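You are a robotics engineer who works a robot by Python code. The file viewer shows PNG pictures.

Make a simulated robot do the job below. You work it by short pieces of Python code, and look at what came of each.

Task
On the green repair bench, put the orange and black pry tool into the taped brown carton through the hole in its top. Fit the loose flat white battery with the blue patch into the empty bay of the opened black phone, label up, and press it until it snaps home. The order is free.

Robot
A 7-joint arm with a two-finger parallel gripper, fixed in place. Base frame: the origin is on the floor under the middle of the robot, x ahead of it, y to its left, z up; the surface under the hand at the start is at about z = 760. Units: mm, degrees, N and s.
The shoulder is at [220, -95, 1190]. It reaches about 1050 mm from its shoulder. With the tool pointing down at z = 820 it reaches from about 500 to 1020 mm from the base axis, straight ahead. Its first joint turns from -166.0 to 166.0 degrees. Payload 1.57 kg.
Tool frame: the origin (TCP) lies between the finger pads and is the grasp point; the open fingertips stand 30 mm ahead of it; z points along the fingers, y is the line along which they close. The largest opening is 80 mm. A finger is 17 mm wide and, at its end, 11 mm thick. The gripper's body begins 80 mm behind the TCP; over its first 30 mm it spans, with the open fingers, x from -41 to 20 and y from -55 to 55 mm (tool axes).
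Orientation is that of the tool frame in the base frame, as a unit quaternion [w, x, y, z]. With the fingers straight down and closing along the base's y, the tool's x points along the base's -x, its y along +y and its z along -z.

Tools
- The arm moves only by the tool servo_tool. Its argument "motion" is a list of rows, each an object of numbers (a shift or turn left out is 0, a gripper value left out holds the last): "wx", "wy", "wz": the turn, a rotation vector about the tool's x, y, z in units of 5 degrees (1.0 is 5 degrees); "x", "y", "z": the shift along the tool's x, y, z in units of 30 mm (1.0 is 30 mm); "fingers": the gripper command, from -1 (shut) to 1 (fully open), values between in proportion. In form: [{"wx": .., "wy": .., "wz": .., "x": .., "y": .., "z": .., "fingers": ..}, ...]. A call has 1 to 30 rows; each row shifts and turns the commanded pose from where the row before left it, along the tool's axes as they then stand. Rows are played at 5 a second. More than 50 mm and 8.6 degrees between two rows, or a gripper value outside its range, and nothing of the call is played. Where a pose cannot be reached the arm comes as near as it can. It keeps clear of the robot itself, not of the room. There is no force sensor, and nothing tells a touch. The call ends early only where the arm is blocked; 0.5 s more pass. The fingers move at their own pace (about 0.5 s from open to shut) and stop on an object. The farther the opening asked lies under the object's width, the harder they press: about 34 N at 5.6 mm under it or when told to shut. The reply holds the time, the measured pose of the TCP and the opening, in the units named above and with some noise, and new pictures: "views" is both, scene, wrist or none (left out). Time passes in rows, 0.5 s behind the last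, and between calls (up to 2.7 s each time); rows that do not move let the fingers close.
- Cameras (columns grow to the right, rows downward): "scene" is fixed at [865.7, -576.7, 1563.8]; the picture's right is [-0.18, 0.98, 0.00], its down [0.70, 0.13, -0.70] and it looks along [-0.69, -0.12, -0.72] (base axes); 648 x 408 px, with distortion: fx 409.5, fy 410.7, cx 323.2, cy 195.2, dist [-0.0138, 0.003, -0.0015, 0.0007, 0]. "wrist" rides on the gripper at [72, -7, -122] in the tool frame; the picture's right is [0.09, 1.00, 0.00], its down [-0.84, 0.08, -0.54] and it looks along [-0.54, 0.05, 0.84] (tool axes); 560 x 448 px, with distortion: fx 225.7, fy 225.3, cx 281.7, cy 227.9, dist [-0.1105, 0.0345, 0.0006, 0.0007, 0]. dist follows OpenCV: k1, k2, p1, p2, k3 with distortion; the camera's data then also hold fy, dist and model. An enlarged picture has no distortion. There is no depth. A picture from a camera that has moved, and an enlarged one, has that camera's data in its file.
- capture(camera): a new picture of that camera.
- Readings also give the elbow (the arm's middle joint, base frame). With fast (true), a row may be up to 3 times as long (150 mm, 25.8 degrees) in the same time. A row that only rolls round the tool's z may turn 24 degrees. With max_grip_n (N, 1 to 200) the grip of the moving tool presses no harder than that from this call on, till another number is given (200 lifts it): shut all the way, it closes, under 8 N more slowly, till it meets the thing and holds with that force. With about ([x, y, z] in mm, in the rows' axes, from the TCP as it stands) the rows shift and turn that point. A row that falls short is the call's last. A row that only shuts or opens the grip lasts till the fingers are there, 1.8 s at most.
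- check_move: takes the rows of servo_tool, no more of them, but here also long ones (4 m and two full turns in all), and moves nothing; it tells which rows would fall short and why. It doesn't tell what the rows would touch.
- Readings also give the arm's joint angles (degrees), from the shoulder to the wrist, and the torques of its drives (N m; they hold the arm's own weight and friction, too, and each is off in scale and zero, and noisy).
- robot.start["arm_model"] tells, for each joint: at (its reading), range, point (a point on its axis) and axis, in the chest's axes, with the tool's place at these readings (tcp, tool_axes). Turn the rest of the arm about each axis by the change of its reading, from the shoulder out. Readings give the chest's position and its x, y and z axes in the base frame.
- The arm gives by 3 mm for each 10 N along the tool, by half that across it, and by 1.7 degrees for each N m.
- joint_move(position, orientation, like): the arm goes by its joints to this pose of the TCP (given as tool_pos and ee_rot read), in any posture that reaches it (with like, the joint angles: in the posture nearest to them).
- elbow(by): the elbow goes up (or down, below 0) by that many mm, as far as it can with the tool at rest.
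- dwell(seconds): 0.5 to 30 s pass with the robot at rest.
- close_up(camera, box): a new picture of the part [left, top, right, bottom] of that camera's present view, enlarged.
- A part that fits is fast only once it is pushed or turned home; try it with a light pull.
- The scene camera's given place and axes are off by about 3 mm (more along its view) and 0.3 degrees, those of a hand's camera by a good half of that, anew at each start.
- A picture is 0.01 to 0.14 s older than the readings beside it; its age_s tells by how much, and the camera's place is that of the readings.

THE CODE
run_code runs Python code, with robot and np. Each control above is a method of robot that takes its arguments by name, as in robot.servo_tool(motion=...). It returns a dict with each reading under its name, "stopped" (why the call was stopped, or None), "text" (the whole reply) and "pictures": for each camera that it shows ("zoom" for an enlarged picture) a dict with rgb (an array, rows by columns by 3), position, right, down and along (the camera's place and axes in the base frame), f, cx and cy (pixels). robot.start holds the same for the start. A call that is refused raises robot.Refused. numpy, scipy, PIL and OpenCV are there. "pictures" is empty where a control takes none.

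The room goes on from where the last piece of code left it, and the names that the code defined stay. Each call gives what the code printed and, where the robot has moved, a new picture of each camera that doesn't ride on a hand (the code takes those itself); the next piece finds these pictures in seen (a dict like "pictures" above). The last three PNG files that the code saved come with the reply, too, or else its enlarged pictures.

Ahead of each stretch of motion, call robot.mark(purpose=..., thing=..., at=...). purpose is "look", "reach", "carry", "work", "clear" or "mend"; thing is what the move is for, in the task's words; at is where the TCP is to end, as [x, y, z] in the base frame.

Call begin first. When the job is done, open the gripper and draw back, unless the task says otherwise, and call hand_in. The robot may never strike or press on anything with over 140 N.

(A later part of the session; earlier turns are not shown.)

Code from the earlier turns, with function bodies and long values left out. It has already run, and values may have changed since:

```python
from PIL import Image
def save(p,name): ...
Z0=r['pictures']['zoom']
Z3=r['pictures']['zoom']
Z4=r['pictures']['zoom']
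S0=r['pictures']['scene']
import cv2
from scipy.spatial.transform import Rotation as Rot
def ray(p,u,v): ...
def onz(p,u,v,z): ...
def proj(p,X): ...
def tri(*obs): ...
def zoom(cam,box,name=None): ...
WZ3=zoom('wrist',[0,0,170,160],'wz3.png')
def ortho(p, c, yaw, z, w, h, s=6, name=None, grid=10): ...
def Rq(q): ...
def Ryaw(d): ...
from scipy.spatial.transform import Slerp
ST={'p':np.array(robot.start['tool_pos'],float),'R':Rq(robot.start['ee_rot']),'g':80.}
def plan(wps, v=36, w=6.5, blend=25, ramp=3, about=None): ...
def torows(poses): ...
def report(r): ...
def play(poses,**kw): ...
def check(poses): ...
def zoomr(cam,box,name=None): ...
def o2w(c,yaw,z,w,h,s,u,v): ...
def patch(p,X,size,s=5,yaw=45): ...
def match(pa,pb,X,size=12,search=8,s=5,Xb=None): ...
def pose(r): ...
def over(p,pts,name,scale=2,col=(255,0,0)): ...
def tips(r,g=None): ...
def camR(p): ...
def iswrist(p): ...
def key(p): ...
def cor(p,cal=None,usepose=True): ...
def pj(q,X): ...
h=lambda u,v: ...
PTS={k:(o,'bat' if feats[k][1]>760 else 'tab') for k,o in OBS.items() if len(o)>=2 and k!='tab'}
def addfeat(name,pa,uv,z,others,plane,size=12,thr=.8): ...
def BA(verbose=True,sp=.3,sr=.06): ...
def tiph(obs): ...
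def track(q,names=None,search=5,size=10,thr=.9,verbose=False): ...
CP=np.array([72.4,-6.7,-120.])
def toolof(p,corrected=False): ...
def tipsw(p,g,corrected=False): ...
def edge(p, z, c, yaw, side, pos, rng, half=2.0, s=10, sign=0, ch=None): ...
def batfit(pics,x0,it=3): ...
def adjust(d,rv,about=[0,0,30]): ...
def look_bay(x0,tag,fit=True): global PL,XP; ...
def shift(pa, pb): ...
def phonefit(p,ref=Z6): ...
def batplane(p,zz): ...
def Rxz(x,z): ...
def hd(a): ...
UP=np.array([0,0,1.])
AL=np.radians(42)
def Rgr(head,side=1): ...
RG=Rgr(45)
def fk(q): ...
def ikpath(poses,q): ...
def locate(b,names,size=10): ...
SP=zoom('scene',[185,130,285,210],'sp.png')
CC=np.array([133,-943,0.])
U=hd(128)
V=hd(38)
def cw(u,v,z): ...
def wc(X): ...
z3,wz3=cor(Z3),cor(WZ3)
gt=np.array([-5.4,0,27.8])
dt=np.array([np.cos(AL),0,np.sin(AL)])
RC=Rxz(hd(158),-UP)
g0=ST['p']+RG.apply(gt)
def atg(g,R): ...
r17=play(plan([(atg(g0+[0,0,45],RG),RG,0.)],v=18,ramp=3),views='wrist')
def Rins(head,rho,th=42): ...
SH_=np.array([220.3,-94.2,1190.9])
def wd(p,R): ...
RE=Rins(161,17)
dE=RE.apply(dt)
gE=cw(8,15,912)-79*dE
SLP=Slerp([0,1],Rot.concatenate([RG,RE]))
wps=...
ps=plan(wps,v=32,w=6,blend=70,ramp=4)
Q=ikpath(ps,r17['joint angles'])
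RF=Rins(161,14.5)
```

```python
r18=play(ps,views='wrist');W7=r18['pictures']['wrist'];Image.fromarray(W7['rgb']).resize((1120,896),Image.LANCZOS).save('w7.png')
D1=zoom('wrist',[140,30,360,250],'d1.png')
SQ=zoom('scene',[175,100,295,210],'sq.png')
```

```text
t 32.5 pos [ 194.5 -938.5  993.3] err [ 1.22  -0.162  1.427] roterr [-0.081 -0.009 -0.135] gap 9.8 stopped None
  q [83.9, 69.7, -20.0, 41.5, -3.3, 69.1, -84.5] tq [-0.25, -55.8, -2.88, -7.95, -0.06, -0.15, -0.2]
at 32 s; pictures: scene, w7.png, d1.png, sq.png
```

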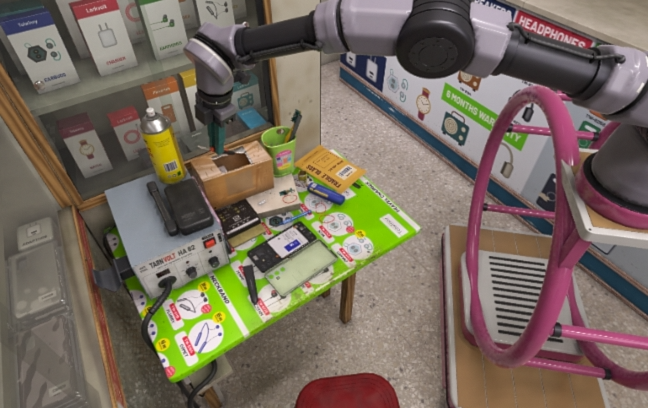

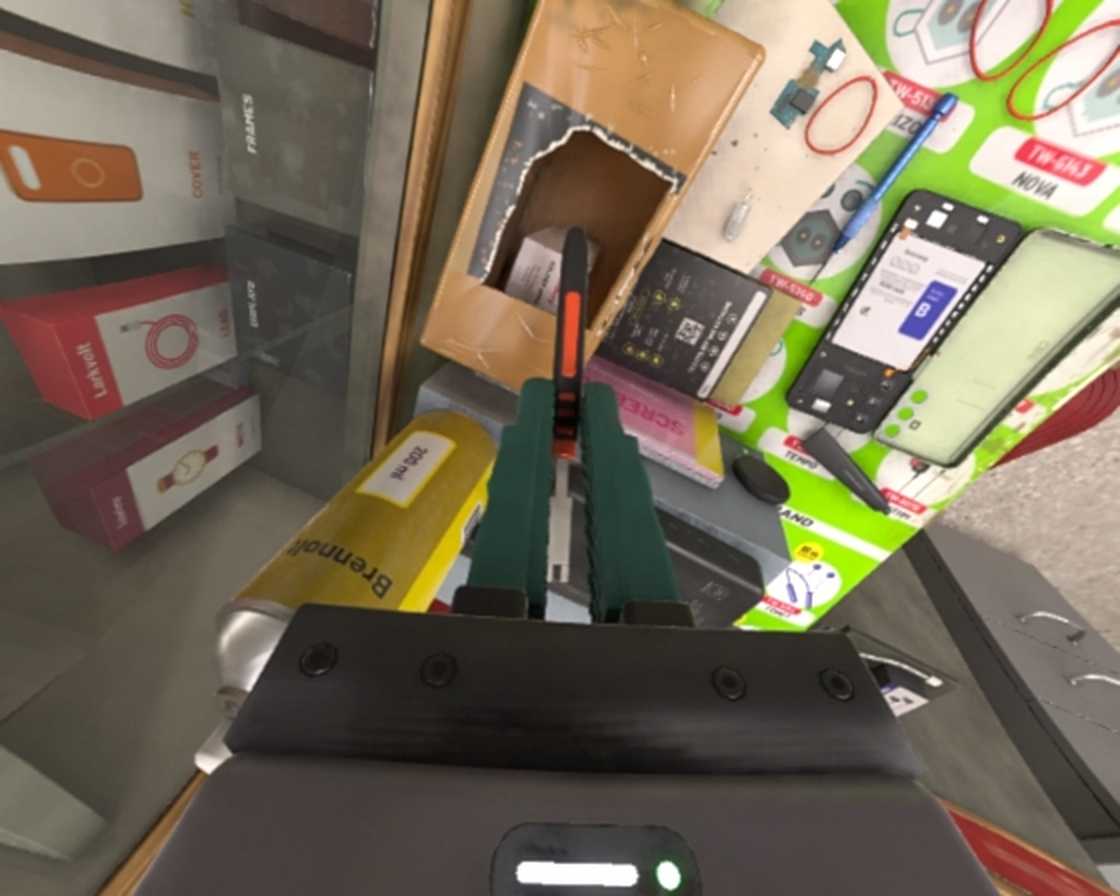

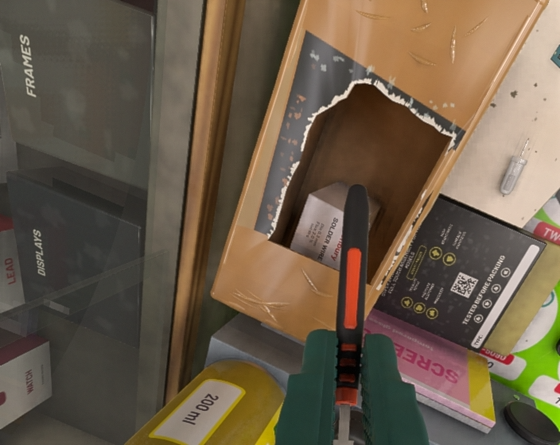

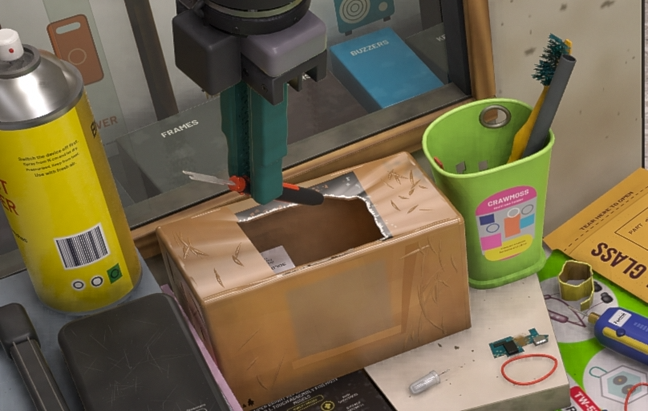

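```python
D2=zoom('wrist',[225,45,355,175])
g=np.clip((D2['rgb']/255.)**.55*255,0,255).astype('u1');Image.fromarray(g).resize((1120,890),Image.LANCZOS).save('d2.png')
for nm,uv in [('c1',(452,47)),('c2',(375,14)),('c3',(262,305)),('c4',(312,62)),('c5',(455,137)),('c6',(272,225))]:
    print(nm,addfeat(nm,D1,uv,886,[SP,WZ3],None,12,.6),end='; ')
    if nm in PTS:
        X,e=tri(*[(cor(o[0]),*o[1:]) for o in PTS[nm][0]]);print(wc(X),e)
print()
print('butt',wc(tri((cor(D1),358,188),(cor(SQ),321,199))[0]),'blade tip',tri((cor(W7),279,290),(cor(SQ),184,173)))
P,R=toolof(D1,True);print('model butt',wc(P+R.apply(gt+77*dt)),'tip',P+R.apply(gt-59.5*dt),'tcp-cmd',P-ST['p'])
q=cor(D2);q['rgb']=g
ortho(q,CC[:2],128,886,130,110,7,'o1.png');ortho(q,CC[:2],128,859.3,130,110,7,'o2.png');
```

```text
c1 2; [ 67.486  21.221 884.634] [1.3, 1.3]
c2 1; c3 1; c4 3; [ 37.897 -31.727 885.063] [2.43, 0.84, 3.16]
c5 3; [ 41.533  40.897 885.936] [0.19, 0.19, 0.14]
c6 2; [-34.18  -21.634 885.563] [0.18, 0.18]

butt [  8.539  15.298 912.858] blade tip (array([ 237.05 , -959.478, 1006.465]), [1.07, 1.07])
model butt [  7.977  16.721 915.917] tip [ 236.876 -959.529 1007.539] tcp-cmd [-0.267  1.5    2.728]
at 32 s; pictures: d2.png, o1.png, o2.png
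```

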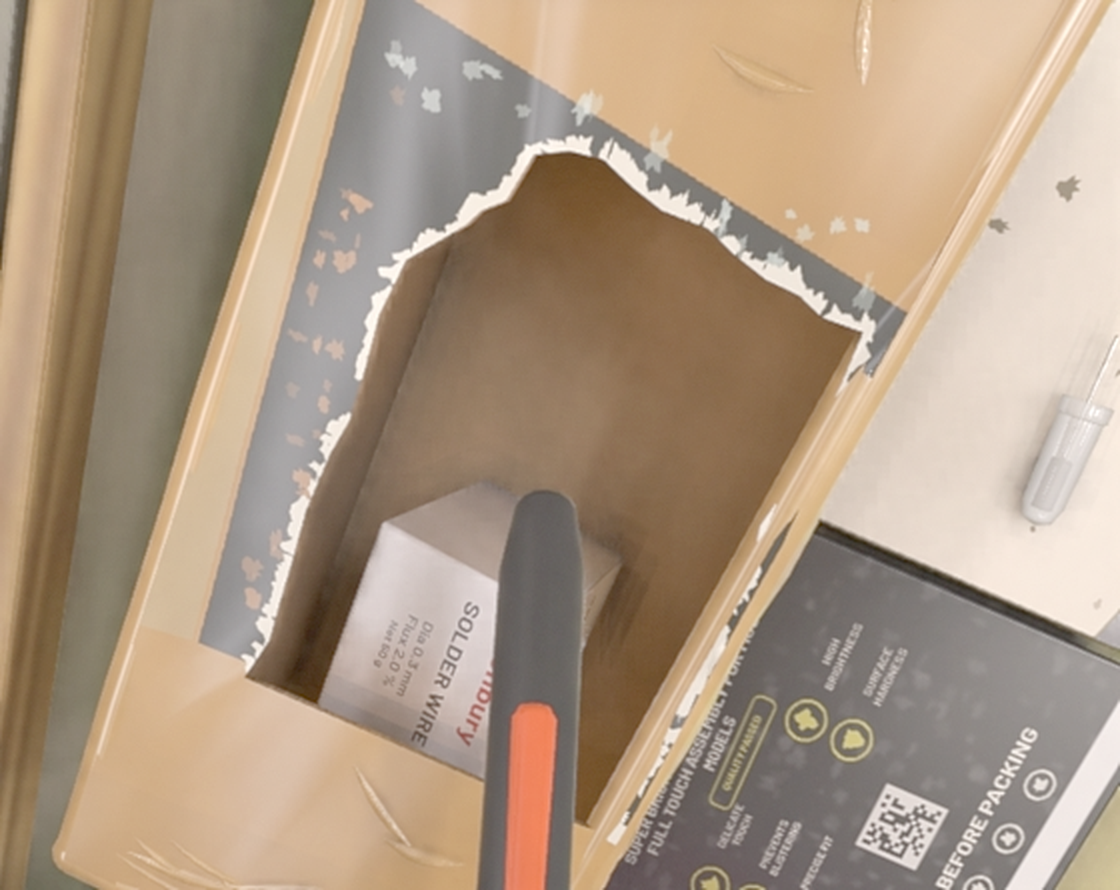

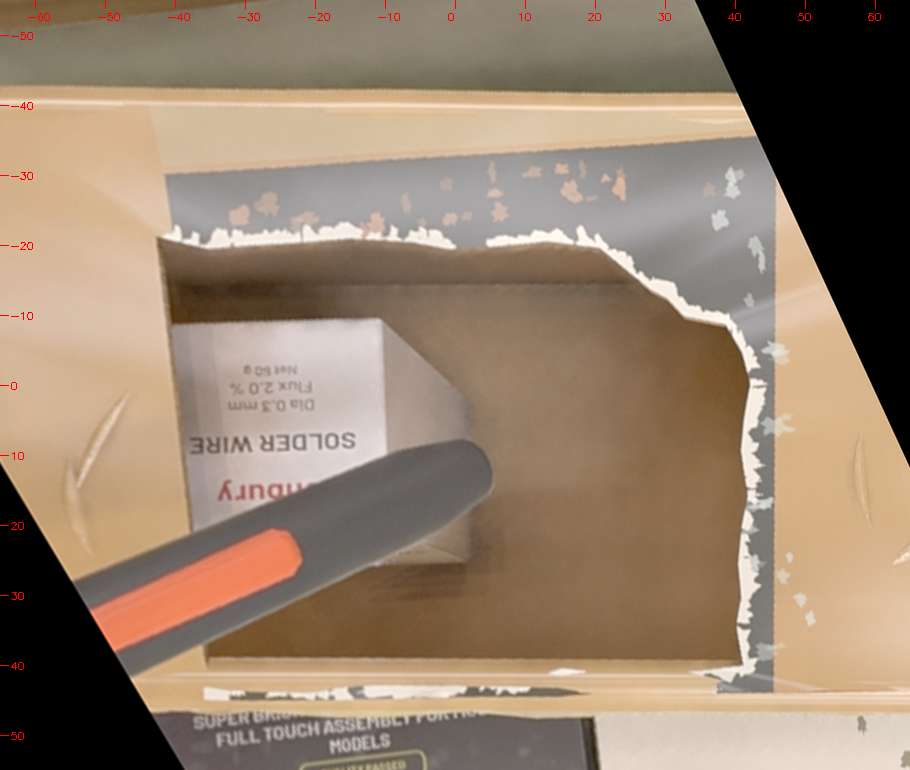

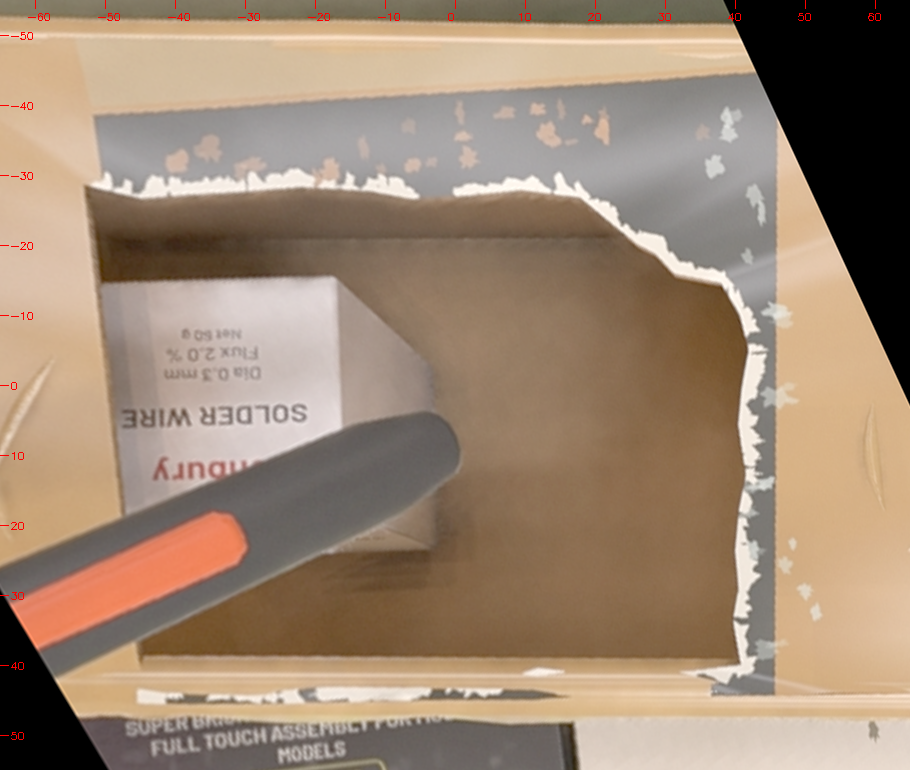

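```python
HP=np.array([(-42,-20),(-15,-20.5),(3,-19.3),(21,-19.3),(28,-13),(33,-9.5),(39,-8),(42,0),(41,9),(41.5,16),(40.3,27),(40.3,39),(-35.5,39)],'f4')
OFF=P-ST['p']
def clear(p,R,gap):
    p=p+OFF;out=[]
    zs=np.arange(-60,31.5,1.)
    pts=np.array([(x,s*(gap/2+(11 if z>6 else 15.5)),z) for z in zs for x in(-8.75,8.75) for s in(-1,1)])
    W=np.array([wc(X) for X in p+R.apply(pts)]);m=(W[:,2]>882)&(W[:,2]<889)
    out.append(min([cv2.pointPolygonTest(HP,(float(a),float(b)),True) for a,b in W[m,:2]],default=99))
    ss=np.arange(-59.5,75,1.);W=np.array([wc(X) for X in p+R.apply(gt+ss[:,None]*dt)]);rad=np.where(ss>-16,5.5,4)
    d=99
    for w,r_ in zip(W,rad):
        dz=max(882-w[2],w[2]-889,0);dh=cv2.pointPolygonTest(HP,(float(w[0]),float(w[1])),True)
        d=min(d,np.hypot(max(dh,0),dz)-r_)
    out.append(d)
    db=min(np.linalg.norm(np.maximum(np.maximum(np.array([-52,-15.5,780])-w,w-np.array([-16.5,19,859.5])),0))-r_ for w,r_ in zip(W,rad))
    return np.round(out+[db],1),W[-1].round(0),W[0].round(0)
RF=Rins(163,14.5,39.5);zf=RF.apply([0,0,1]);dF=RF.apply(dt)
Hc=cw(20.5,10.3,885.5)                      # middle of the fingers at the lid's level
def at_depth(s): return Hc+zf*(s-27.8)-OFF   # s: how far the grasp point is past the lid, along the fingers
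def buttz(s): return (at_depth(s)+OFF+RF.apply(gt+74*dt))[2]
sF=[s for s in np.arange(20,70,.5) if buttz(s)>785+5+2][-1];print('sF',sF)
R1=Rins(162.5,15,41)
wps=[(at_depth(-9)-RF.apply([6,0,0]),R1,0.),(at_depth(8),RF,0.),(at_depth(sF-14),RF,0.)]
ps=plan(wps,v=13,blend=14,ramp=3)
for p,R,g in ps+[(at_depth(sF),RF,0)]: print(wc(p+OFF+R.apply(gt)).round(0),*clear(p,R,9.8),round(wd(p,R)))
print('open',clear(at_depth(sF),RF,14.5)[0]);check(ps+[(at_depth(sF),RF,0)])
g_=wc(at_depth(sF)+OFF+RF.apply(gt));print('plane v at box',g_[1]+(g_[0]+16.5)*np.tan(np.radians(35)))
cam=at_depth(sF)+RF.apply(CP);print('cam',cam,wc(cam),cam@hd(45))
print('cup rim',[wc(onz(cor(SQ),u,v,z)).round(0) for u,v in [(424,140),(490,100),(553,135),(480,170)] for z in (900,)],'tools',[wc(onz(cor(SQ),565,45,z)).round(0) for z in (950,980)])
```

```text
sF 47.0
[-38.  46. 964.] [99.  28.8 55.1] [  9.  16. 915.] [ -75.   70. 1004.] 799
[-33.  44. 958.] [99.  26.6 51.5] [ 13.  13. 908.] [-70.  68. 998.] 798
[-27.  40. 948.] [99.  17.8 47.8] [ 20.   9. 899.] [-64.  64. 988.] 796
[-20.  35. 938.] [99.   9.5 45.9] [ 26.   5. 889.] [-57.  60. 978.] 795
[-13.  31. 929.] [99.   3.5 44.1] [ 33.   0. 879.] [-50.  56. 968.] 793
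[ -7.  27. 919.] [99.   4.2 42.3] [ 40.  -4. 870.] [-44.  52. 958.] 792
[ -0.  23. 909.] [99.   6.2 40.5] [ 46.  -8. 860.] [-37.  48. 948.] 791
[  6.  19. 899.] [99.   8.3 38.5] [ 53. -13. 850.] [-31.  45. 938.] 790
[ 11.  15. 889.] [ 7.8 11.5 34.9] [ 58. -17. 840.] [-26.  41. 927.] 791
[ 14.  11. 877.] [ 6.1 12.  28.8] [ 61. -21. 830.] [-23.  38. 915.] 794
[ 14.   9. 865.] [ 2.9  7.2 20.7] [ 61. -24. 818.] [-23.  35. 903.] 797
[ 14.   7. 857.] [ 2.9  3.8 15.9] [ 61. -26. 810.] [-24.  34. 895.] 800
[ 14.   6. 853.] [ 2.9  2.5 12.8] [ 61. -27. 806.] [-24.  33. 891.] 801
[ 13.   4. 839.] [2.9 6.1 2.9] [ 60. -29. 792.] [-25.  30. 877.] 805
open [1.8 6.1 2.9]
14 every row is in reach
plane v at box 24.427297159149035
cam [  72.3   -879.228  984.897] [ 87.624  -8.571 984.897] -570.5846226300996
cup rim [array([ 97., -28., 900.]), array([157., -49., 900.]), array([179.,   9., 900.]), array([119.,  21., 900.])] tools [array([204., -19., 950.]), array([186.,  21., 980.])]
at 32 s; pictures: scene
```

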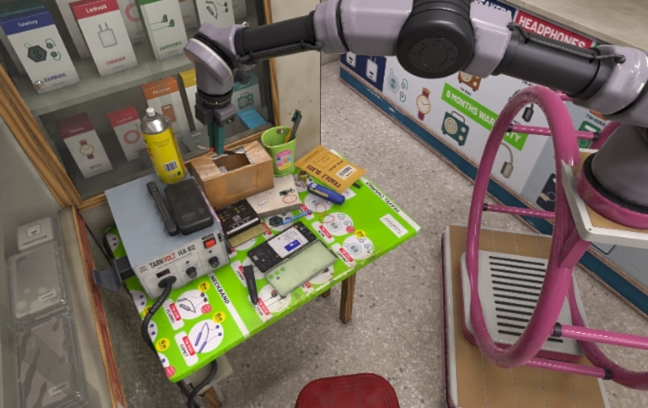

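```python
def evalp(head,rho,th,u,v):
    R=Rins(head,rho,th);z=R.apply([0,0,1]);H=cw(u,v,885.5)
    p0=H-27.8*z;bz=(p0+R.apply(gt+74*dt))[2];s=(bz-792)/-z[2];p=p0+s*z
    c,b,t=clear(p-OFF,R,14.5)
    b=wc(p+R.apply(gt+74*dt));t=wc(p+R.apply(gt-59.5*dt));e=(t-b)[:2];e/=np.linalg.norm(e);n=np.array([e[1],-e[0]])
    fall=-(np.array([-16.5,19])-b[:2])@n-4
    reach=np.sqrt(133.5**2-(min(t[2],881)-b[2])**2);lip=39-(b[:2]+e*reach)[1]-4*abs(e[0])
    return dict(f=c[0],fall=fall,lip=lip,wall=b[1]+39-5,wd=wd(p-OFF,R),s=s,tipz=t[2])
best=[]
for head in (161,163,165,167,169):
  for rho in (12.5,14):
    for th in (40,41.5,43):
      for u in (17,19,21):
        for v in (9.5,10.5,11.5):
            m=evalp(head,rho,th,u,v)
            if m['wd']<=809:best.append((min(m['f'],m['fall'],m['lip'],m['wall']),(head,rho,th,u,v),{k:round(float(a),1) for k,a in m.items()}))
best.sort(key=lambda a:-a[0])
for b in best[:8]:print(b)
```

```text
(np.float64(2.2401351889185355), (165, 12.5, 41.5, 19, 10.5), {'f': 2.3, 'fall': 2.5, 'lip': 2.2, 'wall': 7.4, 'wd': 808.1, 's': 45.1, 'tipz': 880.5})
(np.float64(2.1853878684459547), (163, 12.5, 41.5, 19, 11.5), {'f': 2.5, 'fall': 2.2, 'lip': 2.7, 'wall': 9.7, 'wd': 807.7, 's': 45.1, 'tipz': 880.5})
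(np.float64(2.114612109100679), (165, 14, 40, 19, 11.5), {'f': 2.4, 'fall': 2.1, 'lip': 2.4, 'wall': 5.8, 'wd': 805.1, 's': 46.6, 'tipz': 877.8})
(np.float64(2.1109834487722416), (165, 14, 41.5, 19, 11.5), {'f': 2.4, 'fall': 2.4, 'lip': 2.1, 'wall': 7.5, 'wd': 803.8, 's': 45.2, 'tipz': 880.5})
(np.float64(1.9917610707911098), (167, 14, 40, 19, 10.5), {'f': 2.0, 'fall': 2.5, 'lip': 2.0, 'wall': 3.5, 'wd': 805.3, 's': 46.6, 'tipz': 877.8})
(np.float64(1.9488121495858053), (167, 14, 41.5, 19, 9.5), {'f': 2.0, 'fall': 1.9, 'lip': 2.7, 'wall': 4.3, 'wd': 804.8, 's': 45.2, 'tipz': 880.5})
(np.float64(1.8805941202891305), (165, 12.5, 43, 19, 9.5), {'f': 2.3, 'fall': 2.0, 'lip': 1.9, 'wall': 8.0, 'wd': 807.5, 's': 43.8, 'tipz': 883.0})
(np.float64(1.8060821639469582), (167, 12.5, 41.5, 19, 9.5), {'f': 1.9, 'fall': 2.9, 'lip': 1.8, 'wall': 5.2, 'wd': 808.4, 's': 45.1, 'tipz': 880.5})
at 32 s; pictures: none, as the robot has not moved
```

```python
RF=Rins(164,13,41.5);zf=RF.apply([0,0,1]);Hc=cw(19,11,885.5);print(evalp(164,13,41.5,19,11))
R1=Rins(163.5,14,41.5)
wps=[(at_depth(-9)-RF.apply([7,0,0]),R1,0.),(at_depth(6),RF,0.)]
ps=plan(wps,v=13,blend=14,ramp=3)
for p,R,g in ps: print(wc(p+OFF+R.apply(gt)).round(0),*clear(p,R,9.8),round(wd(p,R)))
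robot.mark(purpose='carry',thing='orange and black pry tool',at=at_depth(45).round(0).tolist())
r19=play(ps,views='wrist')
D3=zoom('wrist',[170,80,400,330]);q=cor(D3);q['rgb']=np.clip((D3['rgb']/255.)**.65*255,0,255).astype('u1');save(q,'d3.png')
SR=zoom('scene',[185,115,295,210],'sr.png')
ortho(q,CC[:2],128,886,130,110,7,'o1.png');
P,R=toolof(D3,True);print('off',P-ST['p'],OFF,np.degrees((R*RF.inv()).as_rotvec()))
```

```text
{'f': np.float64(2.7), 'fall': np.float64(2.0363324336185302), 'lip': np.float64(2.7606996991558472), 'wall': np.float64(8.23317782881379), 'wd': np.float64(806.7046100840194), 's': np.float64(45.13391477758413), 'tipz': np.float64(880.459776436801)}
[-38.  46. 964.] [99.  28.8 55. ] [  9.  16. 915.] [ -75.   71. 1004.] 799
[-34.  44. 958.] [99.  26.6 51.3] [ 13.  13. 908.] [-71.  68. 998.] 798
[-27.  40. 948.] [99.  18.6 47.4] [ 19.   9. 899.] [-64.  64. 988.] 797
[-21.  36. 939.] [99.  10.7 45.3] [ 25.   5. 889.] [-58.  61. 979.] 796
[-15.  32. 929.] [99.   4.9 43.4] [ 31.   1. 880.] [-51.  57. 969.] 795
[ -8.  28. 920.] [99.   5.1 41.5] [ 38.  -4. 870.] [-45.  53. 959.] 794
[ -2.  24. 910.] [99.   7.2 39.6] [ 44.  -8. 861.] [-38.  50. 950.] 793
[  4.  20. 901.] [99.   9.4 37.7] [ 50. -12. 851.] [-32.  46. 940.] 793
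[ 10.  16. 890.] [ 7.1 12.3 34.7] [ 55. -16. 841.] [-27.  42. 930.] 794
[ 12.  14. 883.] [ 8.  13.4 31.9] [ 58. -19. 834.] [-24.  40. 923.] 796
[ 14.  13. 880.] [ 6.4 12.8 30.4] [ 59. -20. 830.] [-22.  39. 919.] 796
t 35.7 pos [ 132.2 -918.2  905.8] err [0.511 1.18  1.54 ] roterr [-0.225  0.043 -0.014] gap 9.8 stopped None
  q [89.8, 74.6, -15.9, 43.7, -2.0, 62.7, -93.1] tq [-0.52, -55.9, -2.07, -8.24, -0.12, -0.05, -0.15]
off [1.098 1.417 3.255] [-0.267  1.5    2.728] [-0.095 -0.15   0.015]
at 36 s; pictures: scene, d3.png, sr.png, o1.png
```

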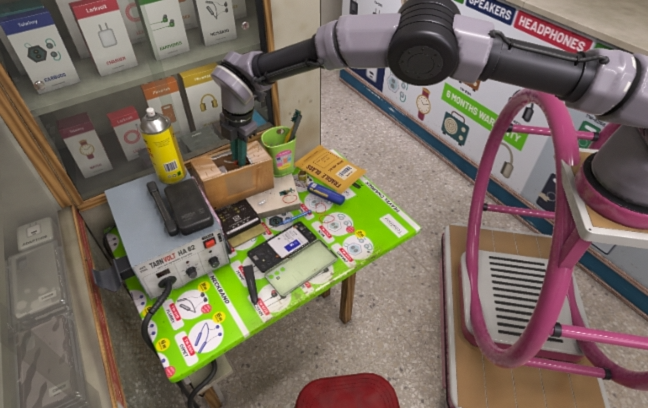

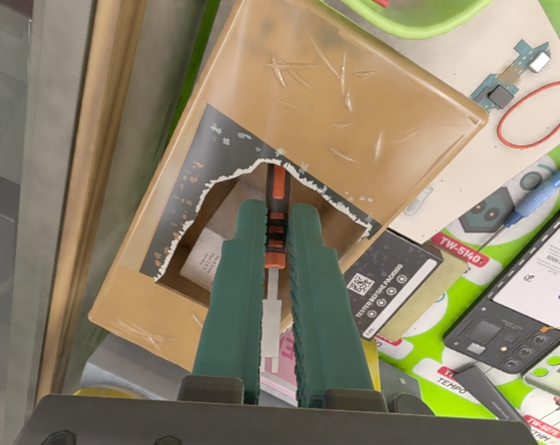

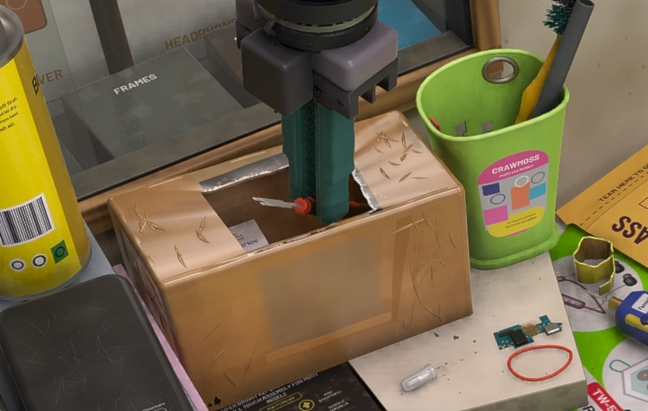

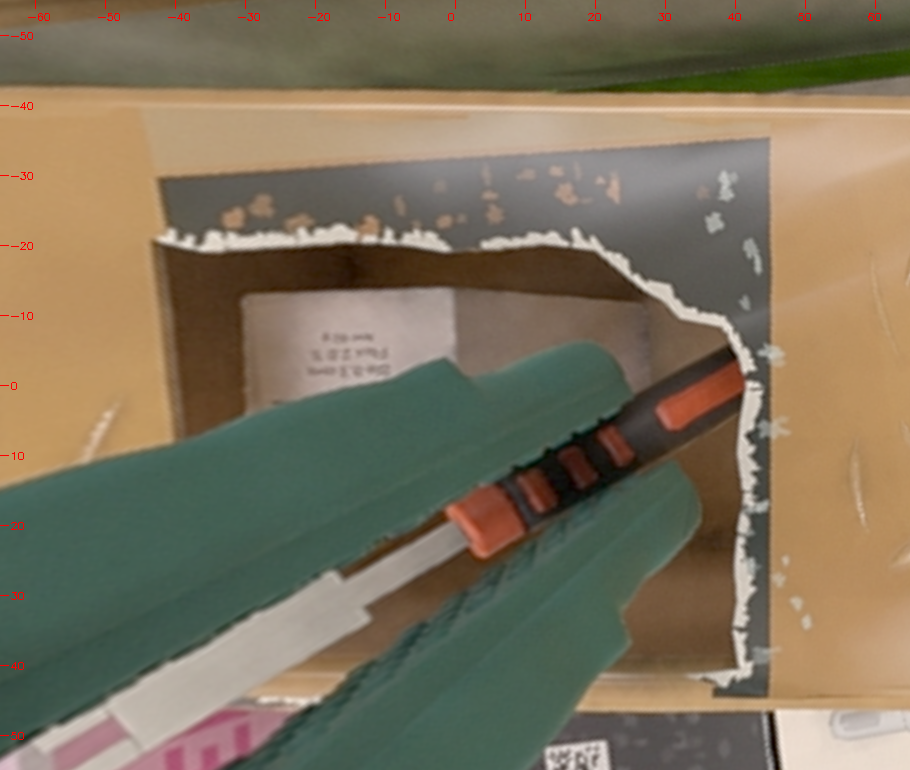

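```python
pF=at_depth(45)-.6*V-[0,0,.5]
ps=plan([(pF,RF,0.)],v=8,ramp=3)
r20=play(ps,views='wrist')
D4=zoom('wrist',[170,80,400,330]);q=cor(D4);q['rgb']=np.clip((D4['rgb']/255.)**.65*255,0,255).astype('u1');save(q,'d4.png')
SS=zoom('scene',[185,115,295,210],'ss.png')
ortho(q,CC[:2],128,886,130,110,7,'o1.png');
P,R=toolof(D4,True);print('off',P-ST['p'],np.degrees((R*RF.inv()).as_rotvec()),'butt',wc(P+R.apply(gt+74*dt)),'tip',wc(P+R.apply(gt-59.5*dt)))
```

```text
t 37.3 pos [ 129.9 -925.3  868.1] err [1.281 0.487 2.782] roterr [-0.199  0.164  0.088] gap 9.8 stopped None
  q [90.6, 79.8, -15.8, 37.9, -2.2, 63.1, -92.5] tq [0.3, -52.02, -2.79, -6.32, -0.06, -0.14, -0.07]
off [2.474 0.004 4.917] [-0.085  0.109  0.071] butt [ 52.489 -25.339 793.903] tip [-28.328  33.744 882.221]
at 37 s; pictures: scene, d4.png, ss.png, o1.png
```

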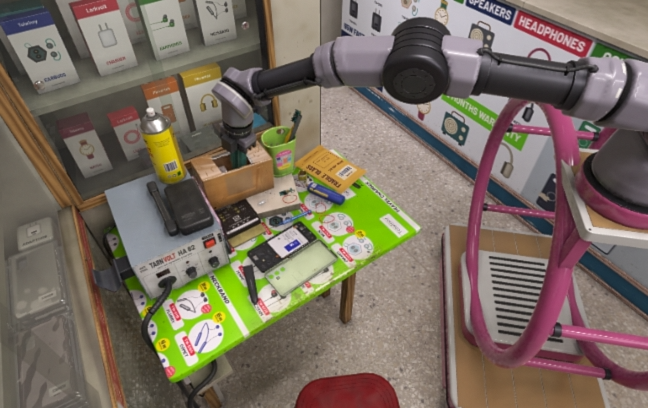

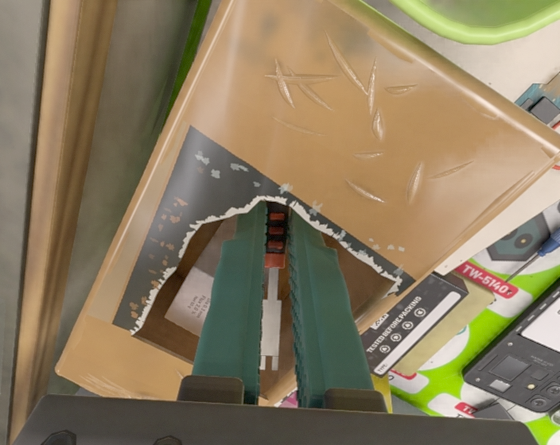

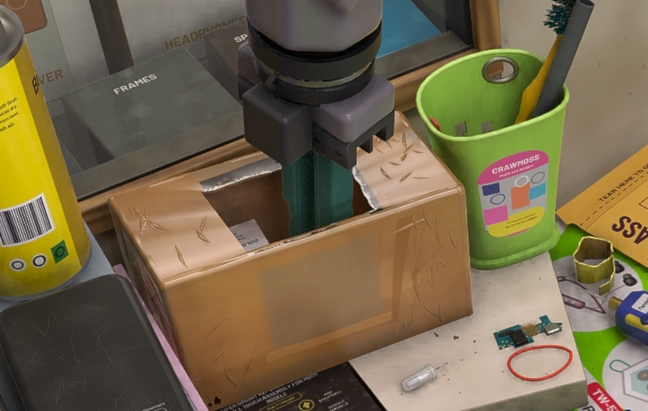

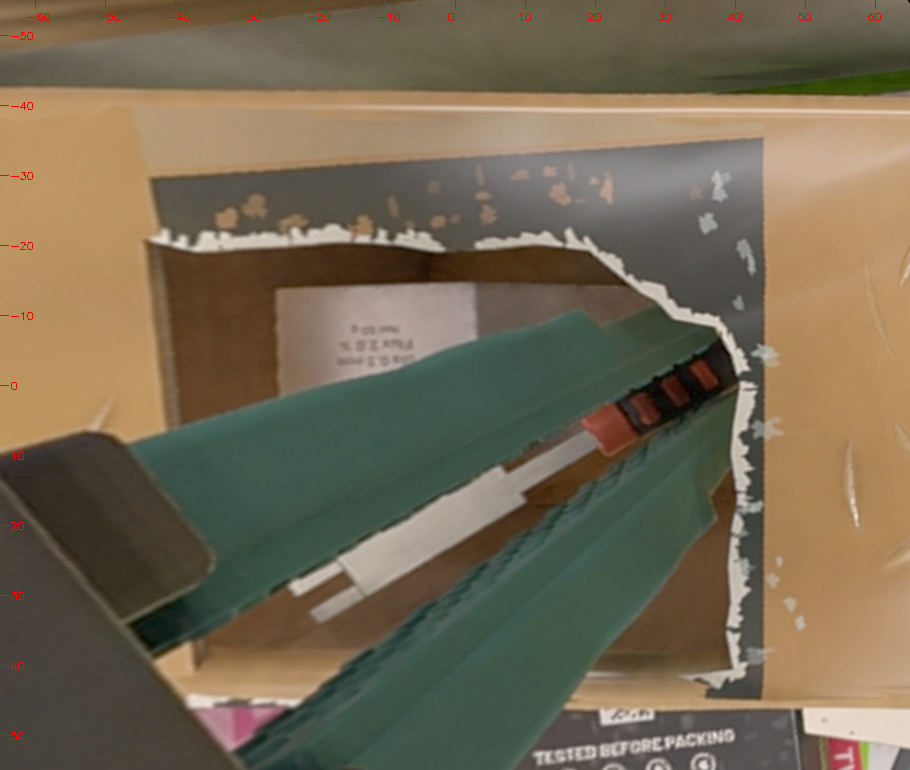

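```python
robot.mark(purpose='clear',thing='orange and black pry tool',at=(ST['p']-zf*120).round(0).tolist())
r21=play([(ST['p'],RF,15.),(ST['p'],RF,15.)],views='wrist')
D5=zoom('wrist',[170,80,400,330]);q=cor(D5);q['rgb']=np.clip((D5['rgb']/255.)**.6*255,0,255).astype('u1');save(q,'d5.png')
SS2=zoom('scene',[185,115,295,210],'ss.png')
```

```text
t 38.3 pos [ 129.8 -925.1  865.5] err [1.181 0.687 0.182] roterr [-0.288  0.29  -0.031] gap 14.8 stopped None
  q [90.6, 79.9, -15.8, 38.1, -2.2, 62.8, -92.4] tq [-0.52, -56.21, -2.45, -7.52, -0.02, -0.05, -0.13]
at 38 s; pictures: scene, d5.png, ss.png
```

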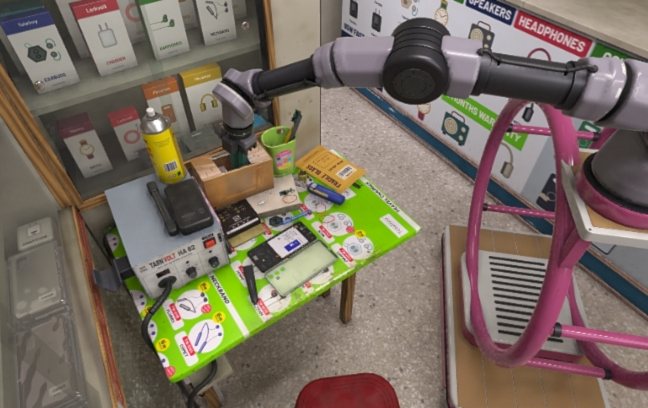

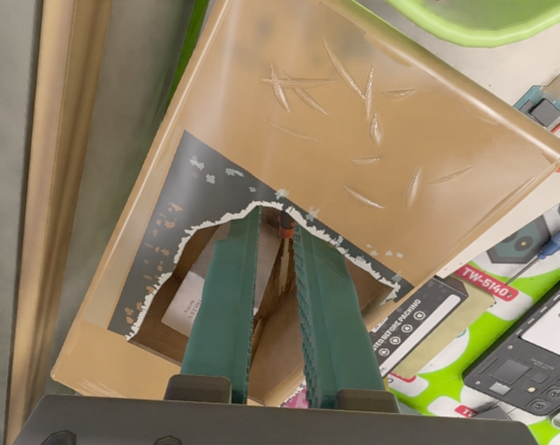

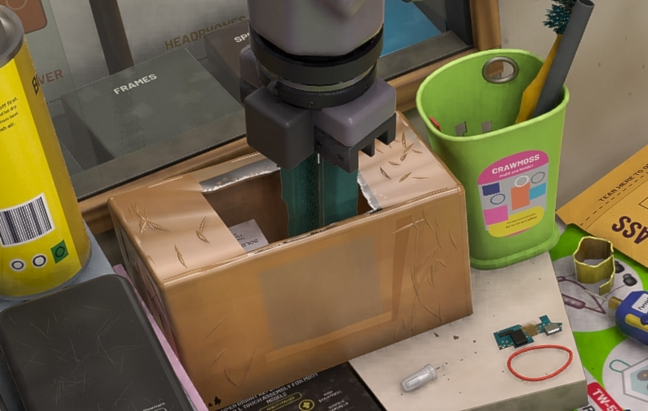

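```python
p0=ST['p'].copy()
ps=plan([(p0-zf*135,RF,15.)],v=20,ramp=4)
ps=[(p,R,15. if (p0-p)@zf<85 else 80.) for p,R,g in ps]
print([(round((p0-p)@zf),g) for p,R,g in ps]);check(ps)
r22=play(ps,views='wrist')
D6=zoom('wrist',[205,110,335,240]);g=np.clip((D6['rgb']/255.)**.55*255,0,255).astype('u1');Image.fromarray(g).resize((1120,890),Image.LANCZOS).save('d6.png')
SF1=zoom('scene',[100,100,430,400],'sf1.png');SF2=zoom('scene',[240,210,340,280],'sf2.png')
```

```text
[(5, 15.0), (14, 15.0), (29, 15.0), (48, 15.0), (68, 15.0), (87, 80.0), (106, 80.0), (121, 80.0), (130, 80.0), (135, 80.0)]
10 every row is in reach
t 40.8 pos [ 138.1 -904.1 1000.9] err [0.49  0.788 2.513] roterr [ 0.097 -0.134  0.126] gap 80.0 stopped None
  q [88.7, 64.5, -16.1, 50.7, -4.4, 66.9, -94.8] tq [-1.18, -54.14, -2.52, -8.8, 0.02, -0.04, -0.15]
at 41 s; pictures: scene, d6.png, sf1.png, sf2.png
```

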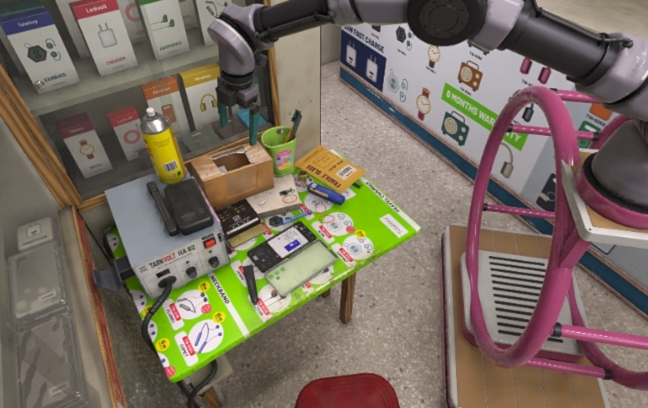

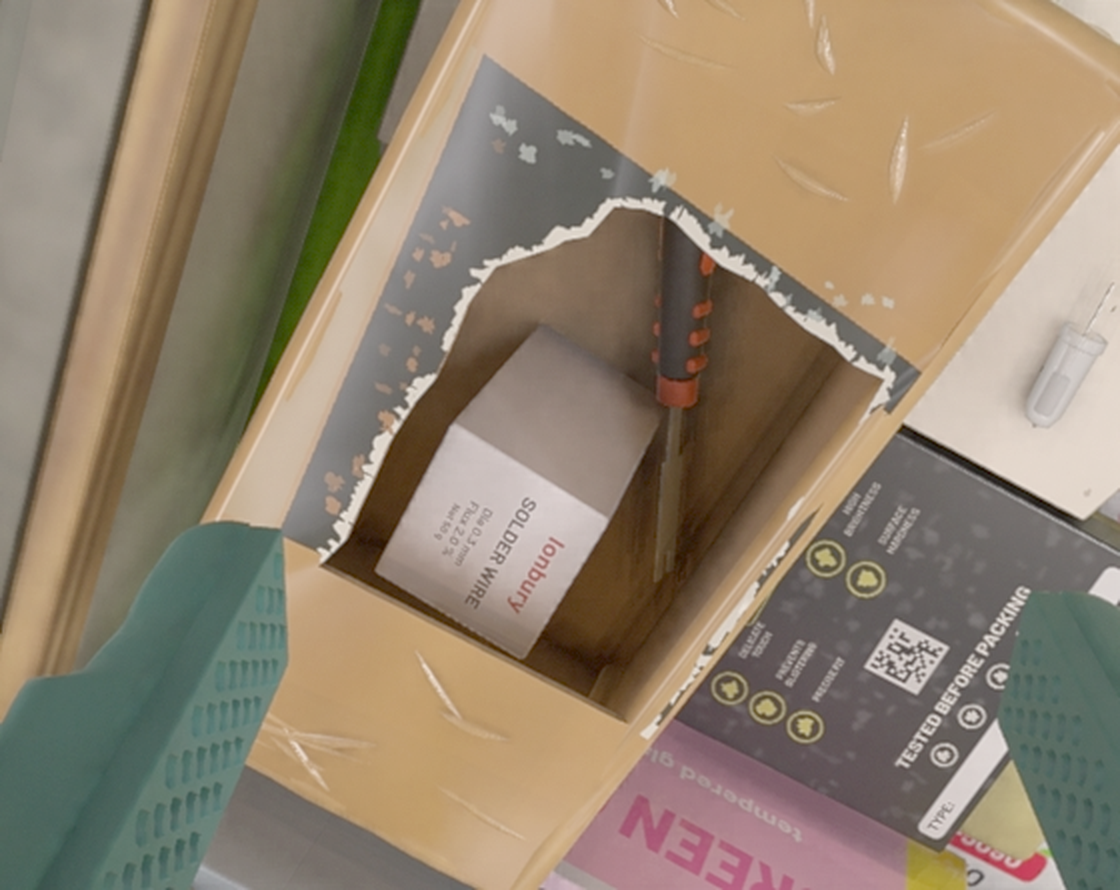

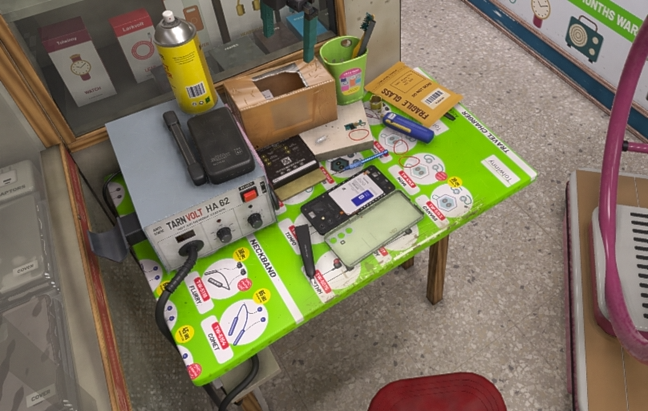

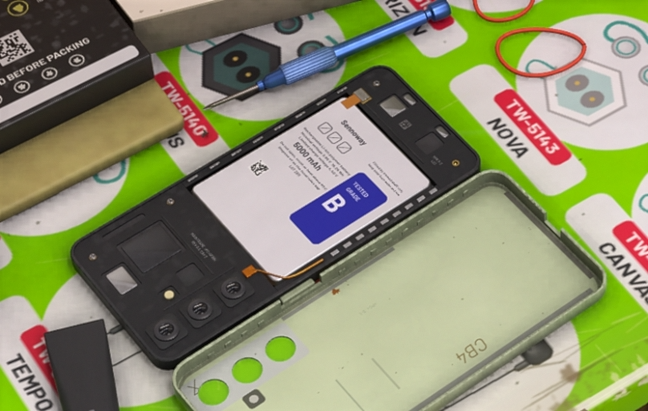

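```python
d=np.abs(cv2.GaussianBlur(SF1['rgb'],(0,0),1).astype(int)-cv2.GaussianBlur(Z0['rgb'],(0,0),1).astype(int)).max(2)
Image.fromarray(np.clip(d*3,0,255).astype('u1')).save('diff.png')
Image.fromarray(np.vstack([Z4['rgb'],SF2['rgb']])).save('cmp.png')
for nm,uv,z in [('cover holes',(247,373),762),('cover CB4',(470,355),762),('phone screw',(454,162),766)]:
    X=onz(cor(Z4),*uv,z);m,sc=match(cor(Z4),cor(SF2),X,size=12,search=6);print(nm,round(sc,2),onz(cor(SF2),*m,z)-X)
```

```text
cover holes 0.99 [-1.021 -0.189  0.   ]
cover CB4 0.97 [-1.22  -0.255  0.   ]
phone screw 0.97 [0.12  0.547 0.   ]
at 41 s; pictures: diff.png, cmp.png
```

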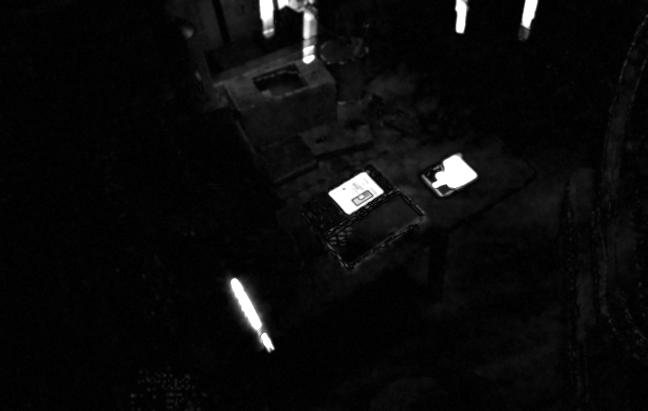

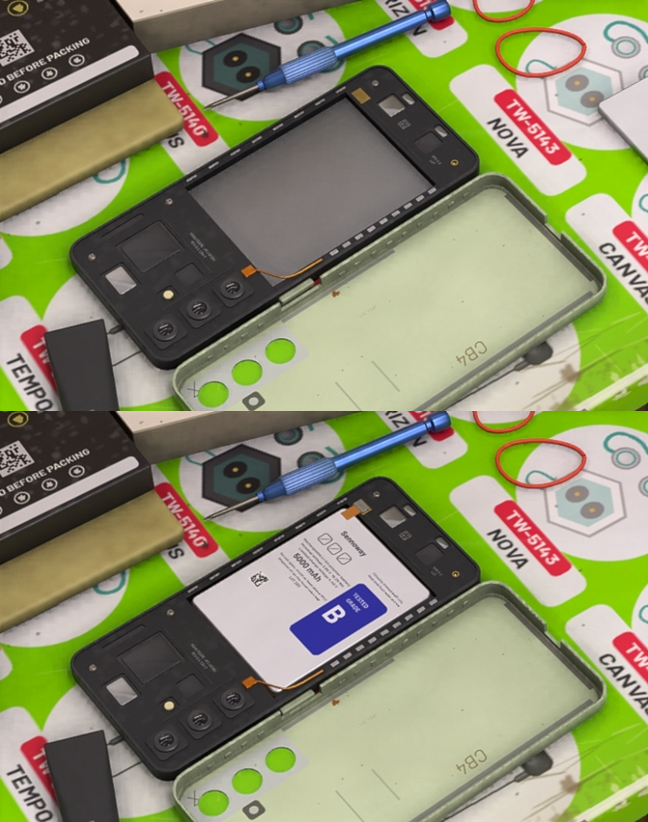

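Request:
hand_in()

```text
Handed in.
```

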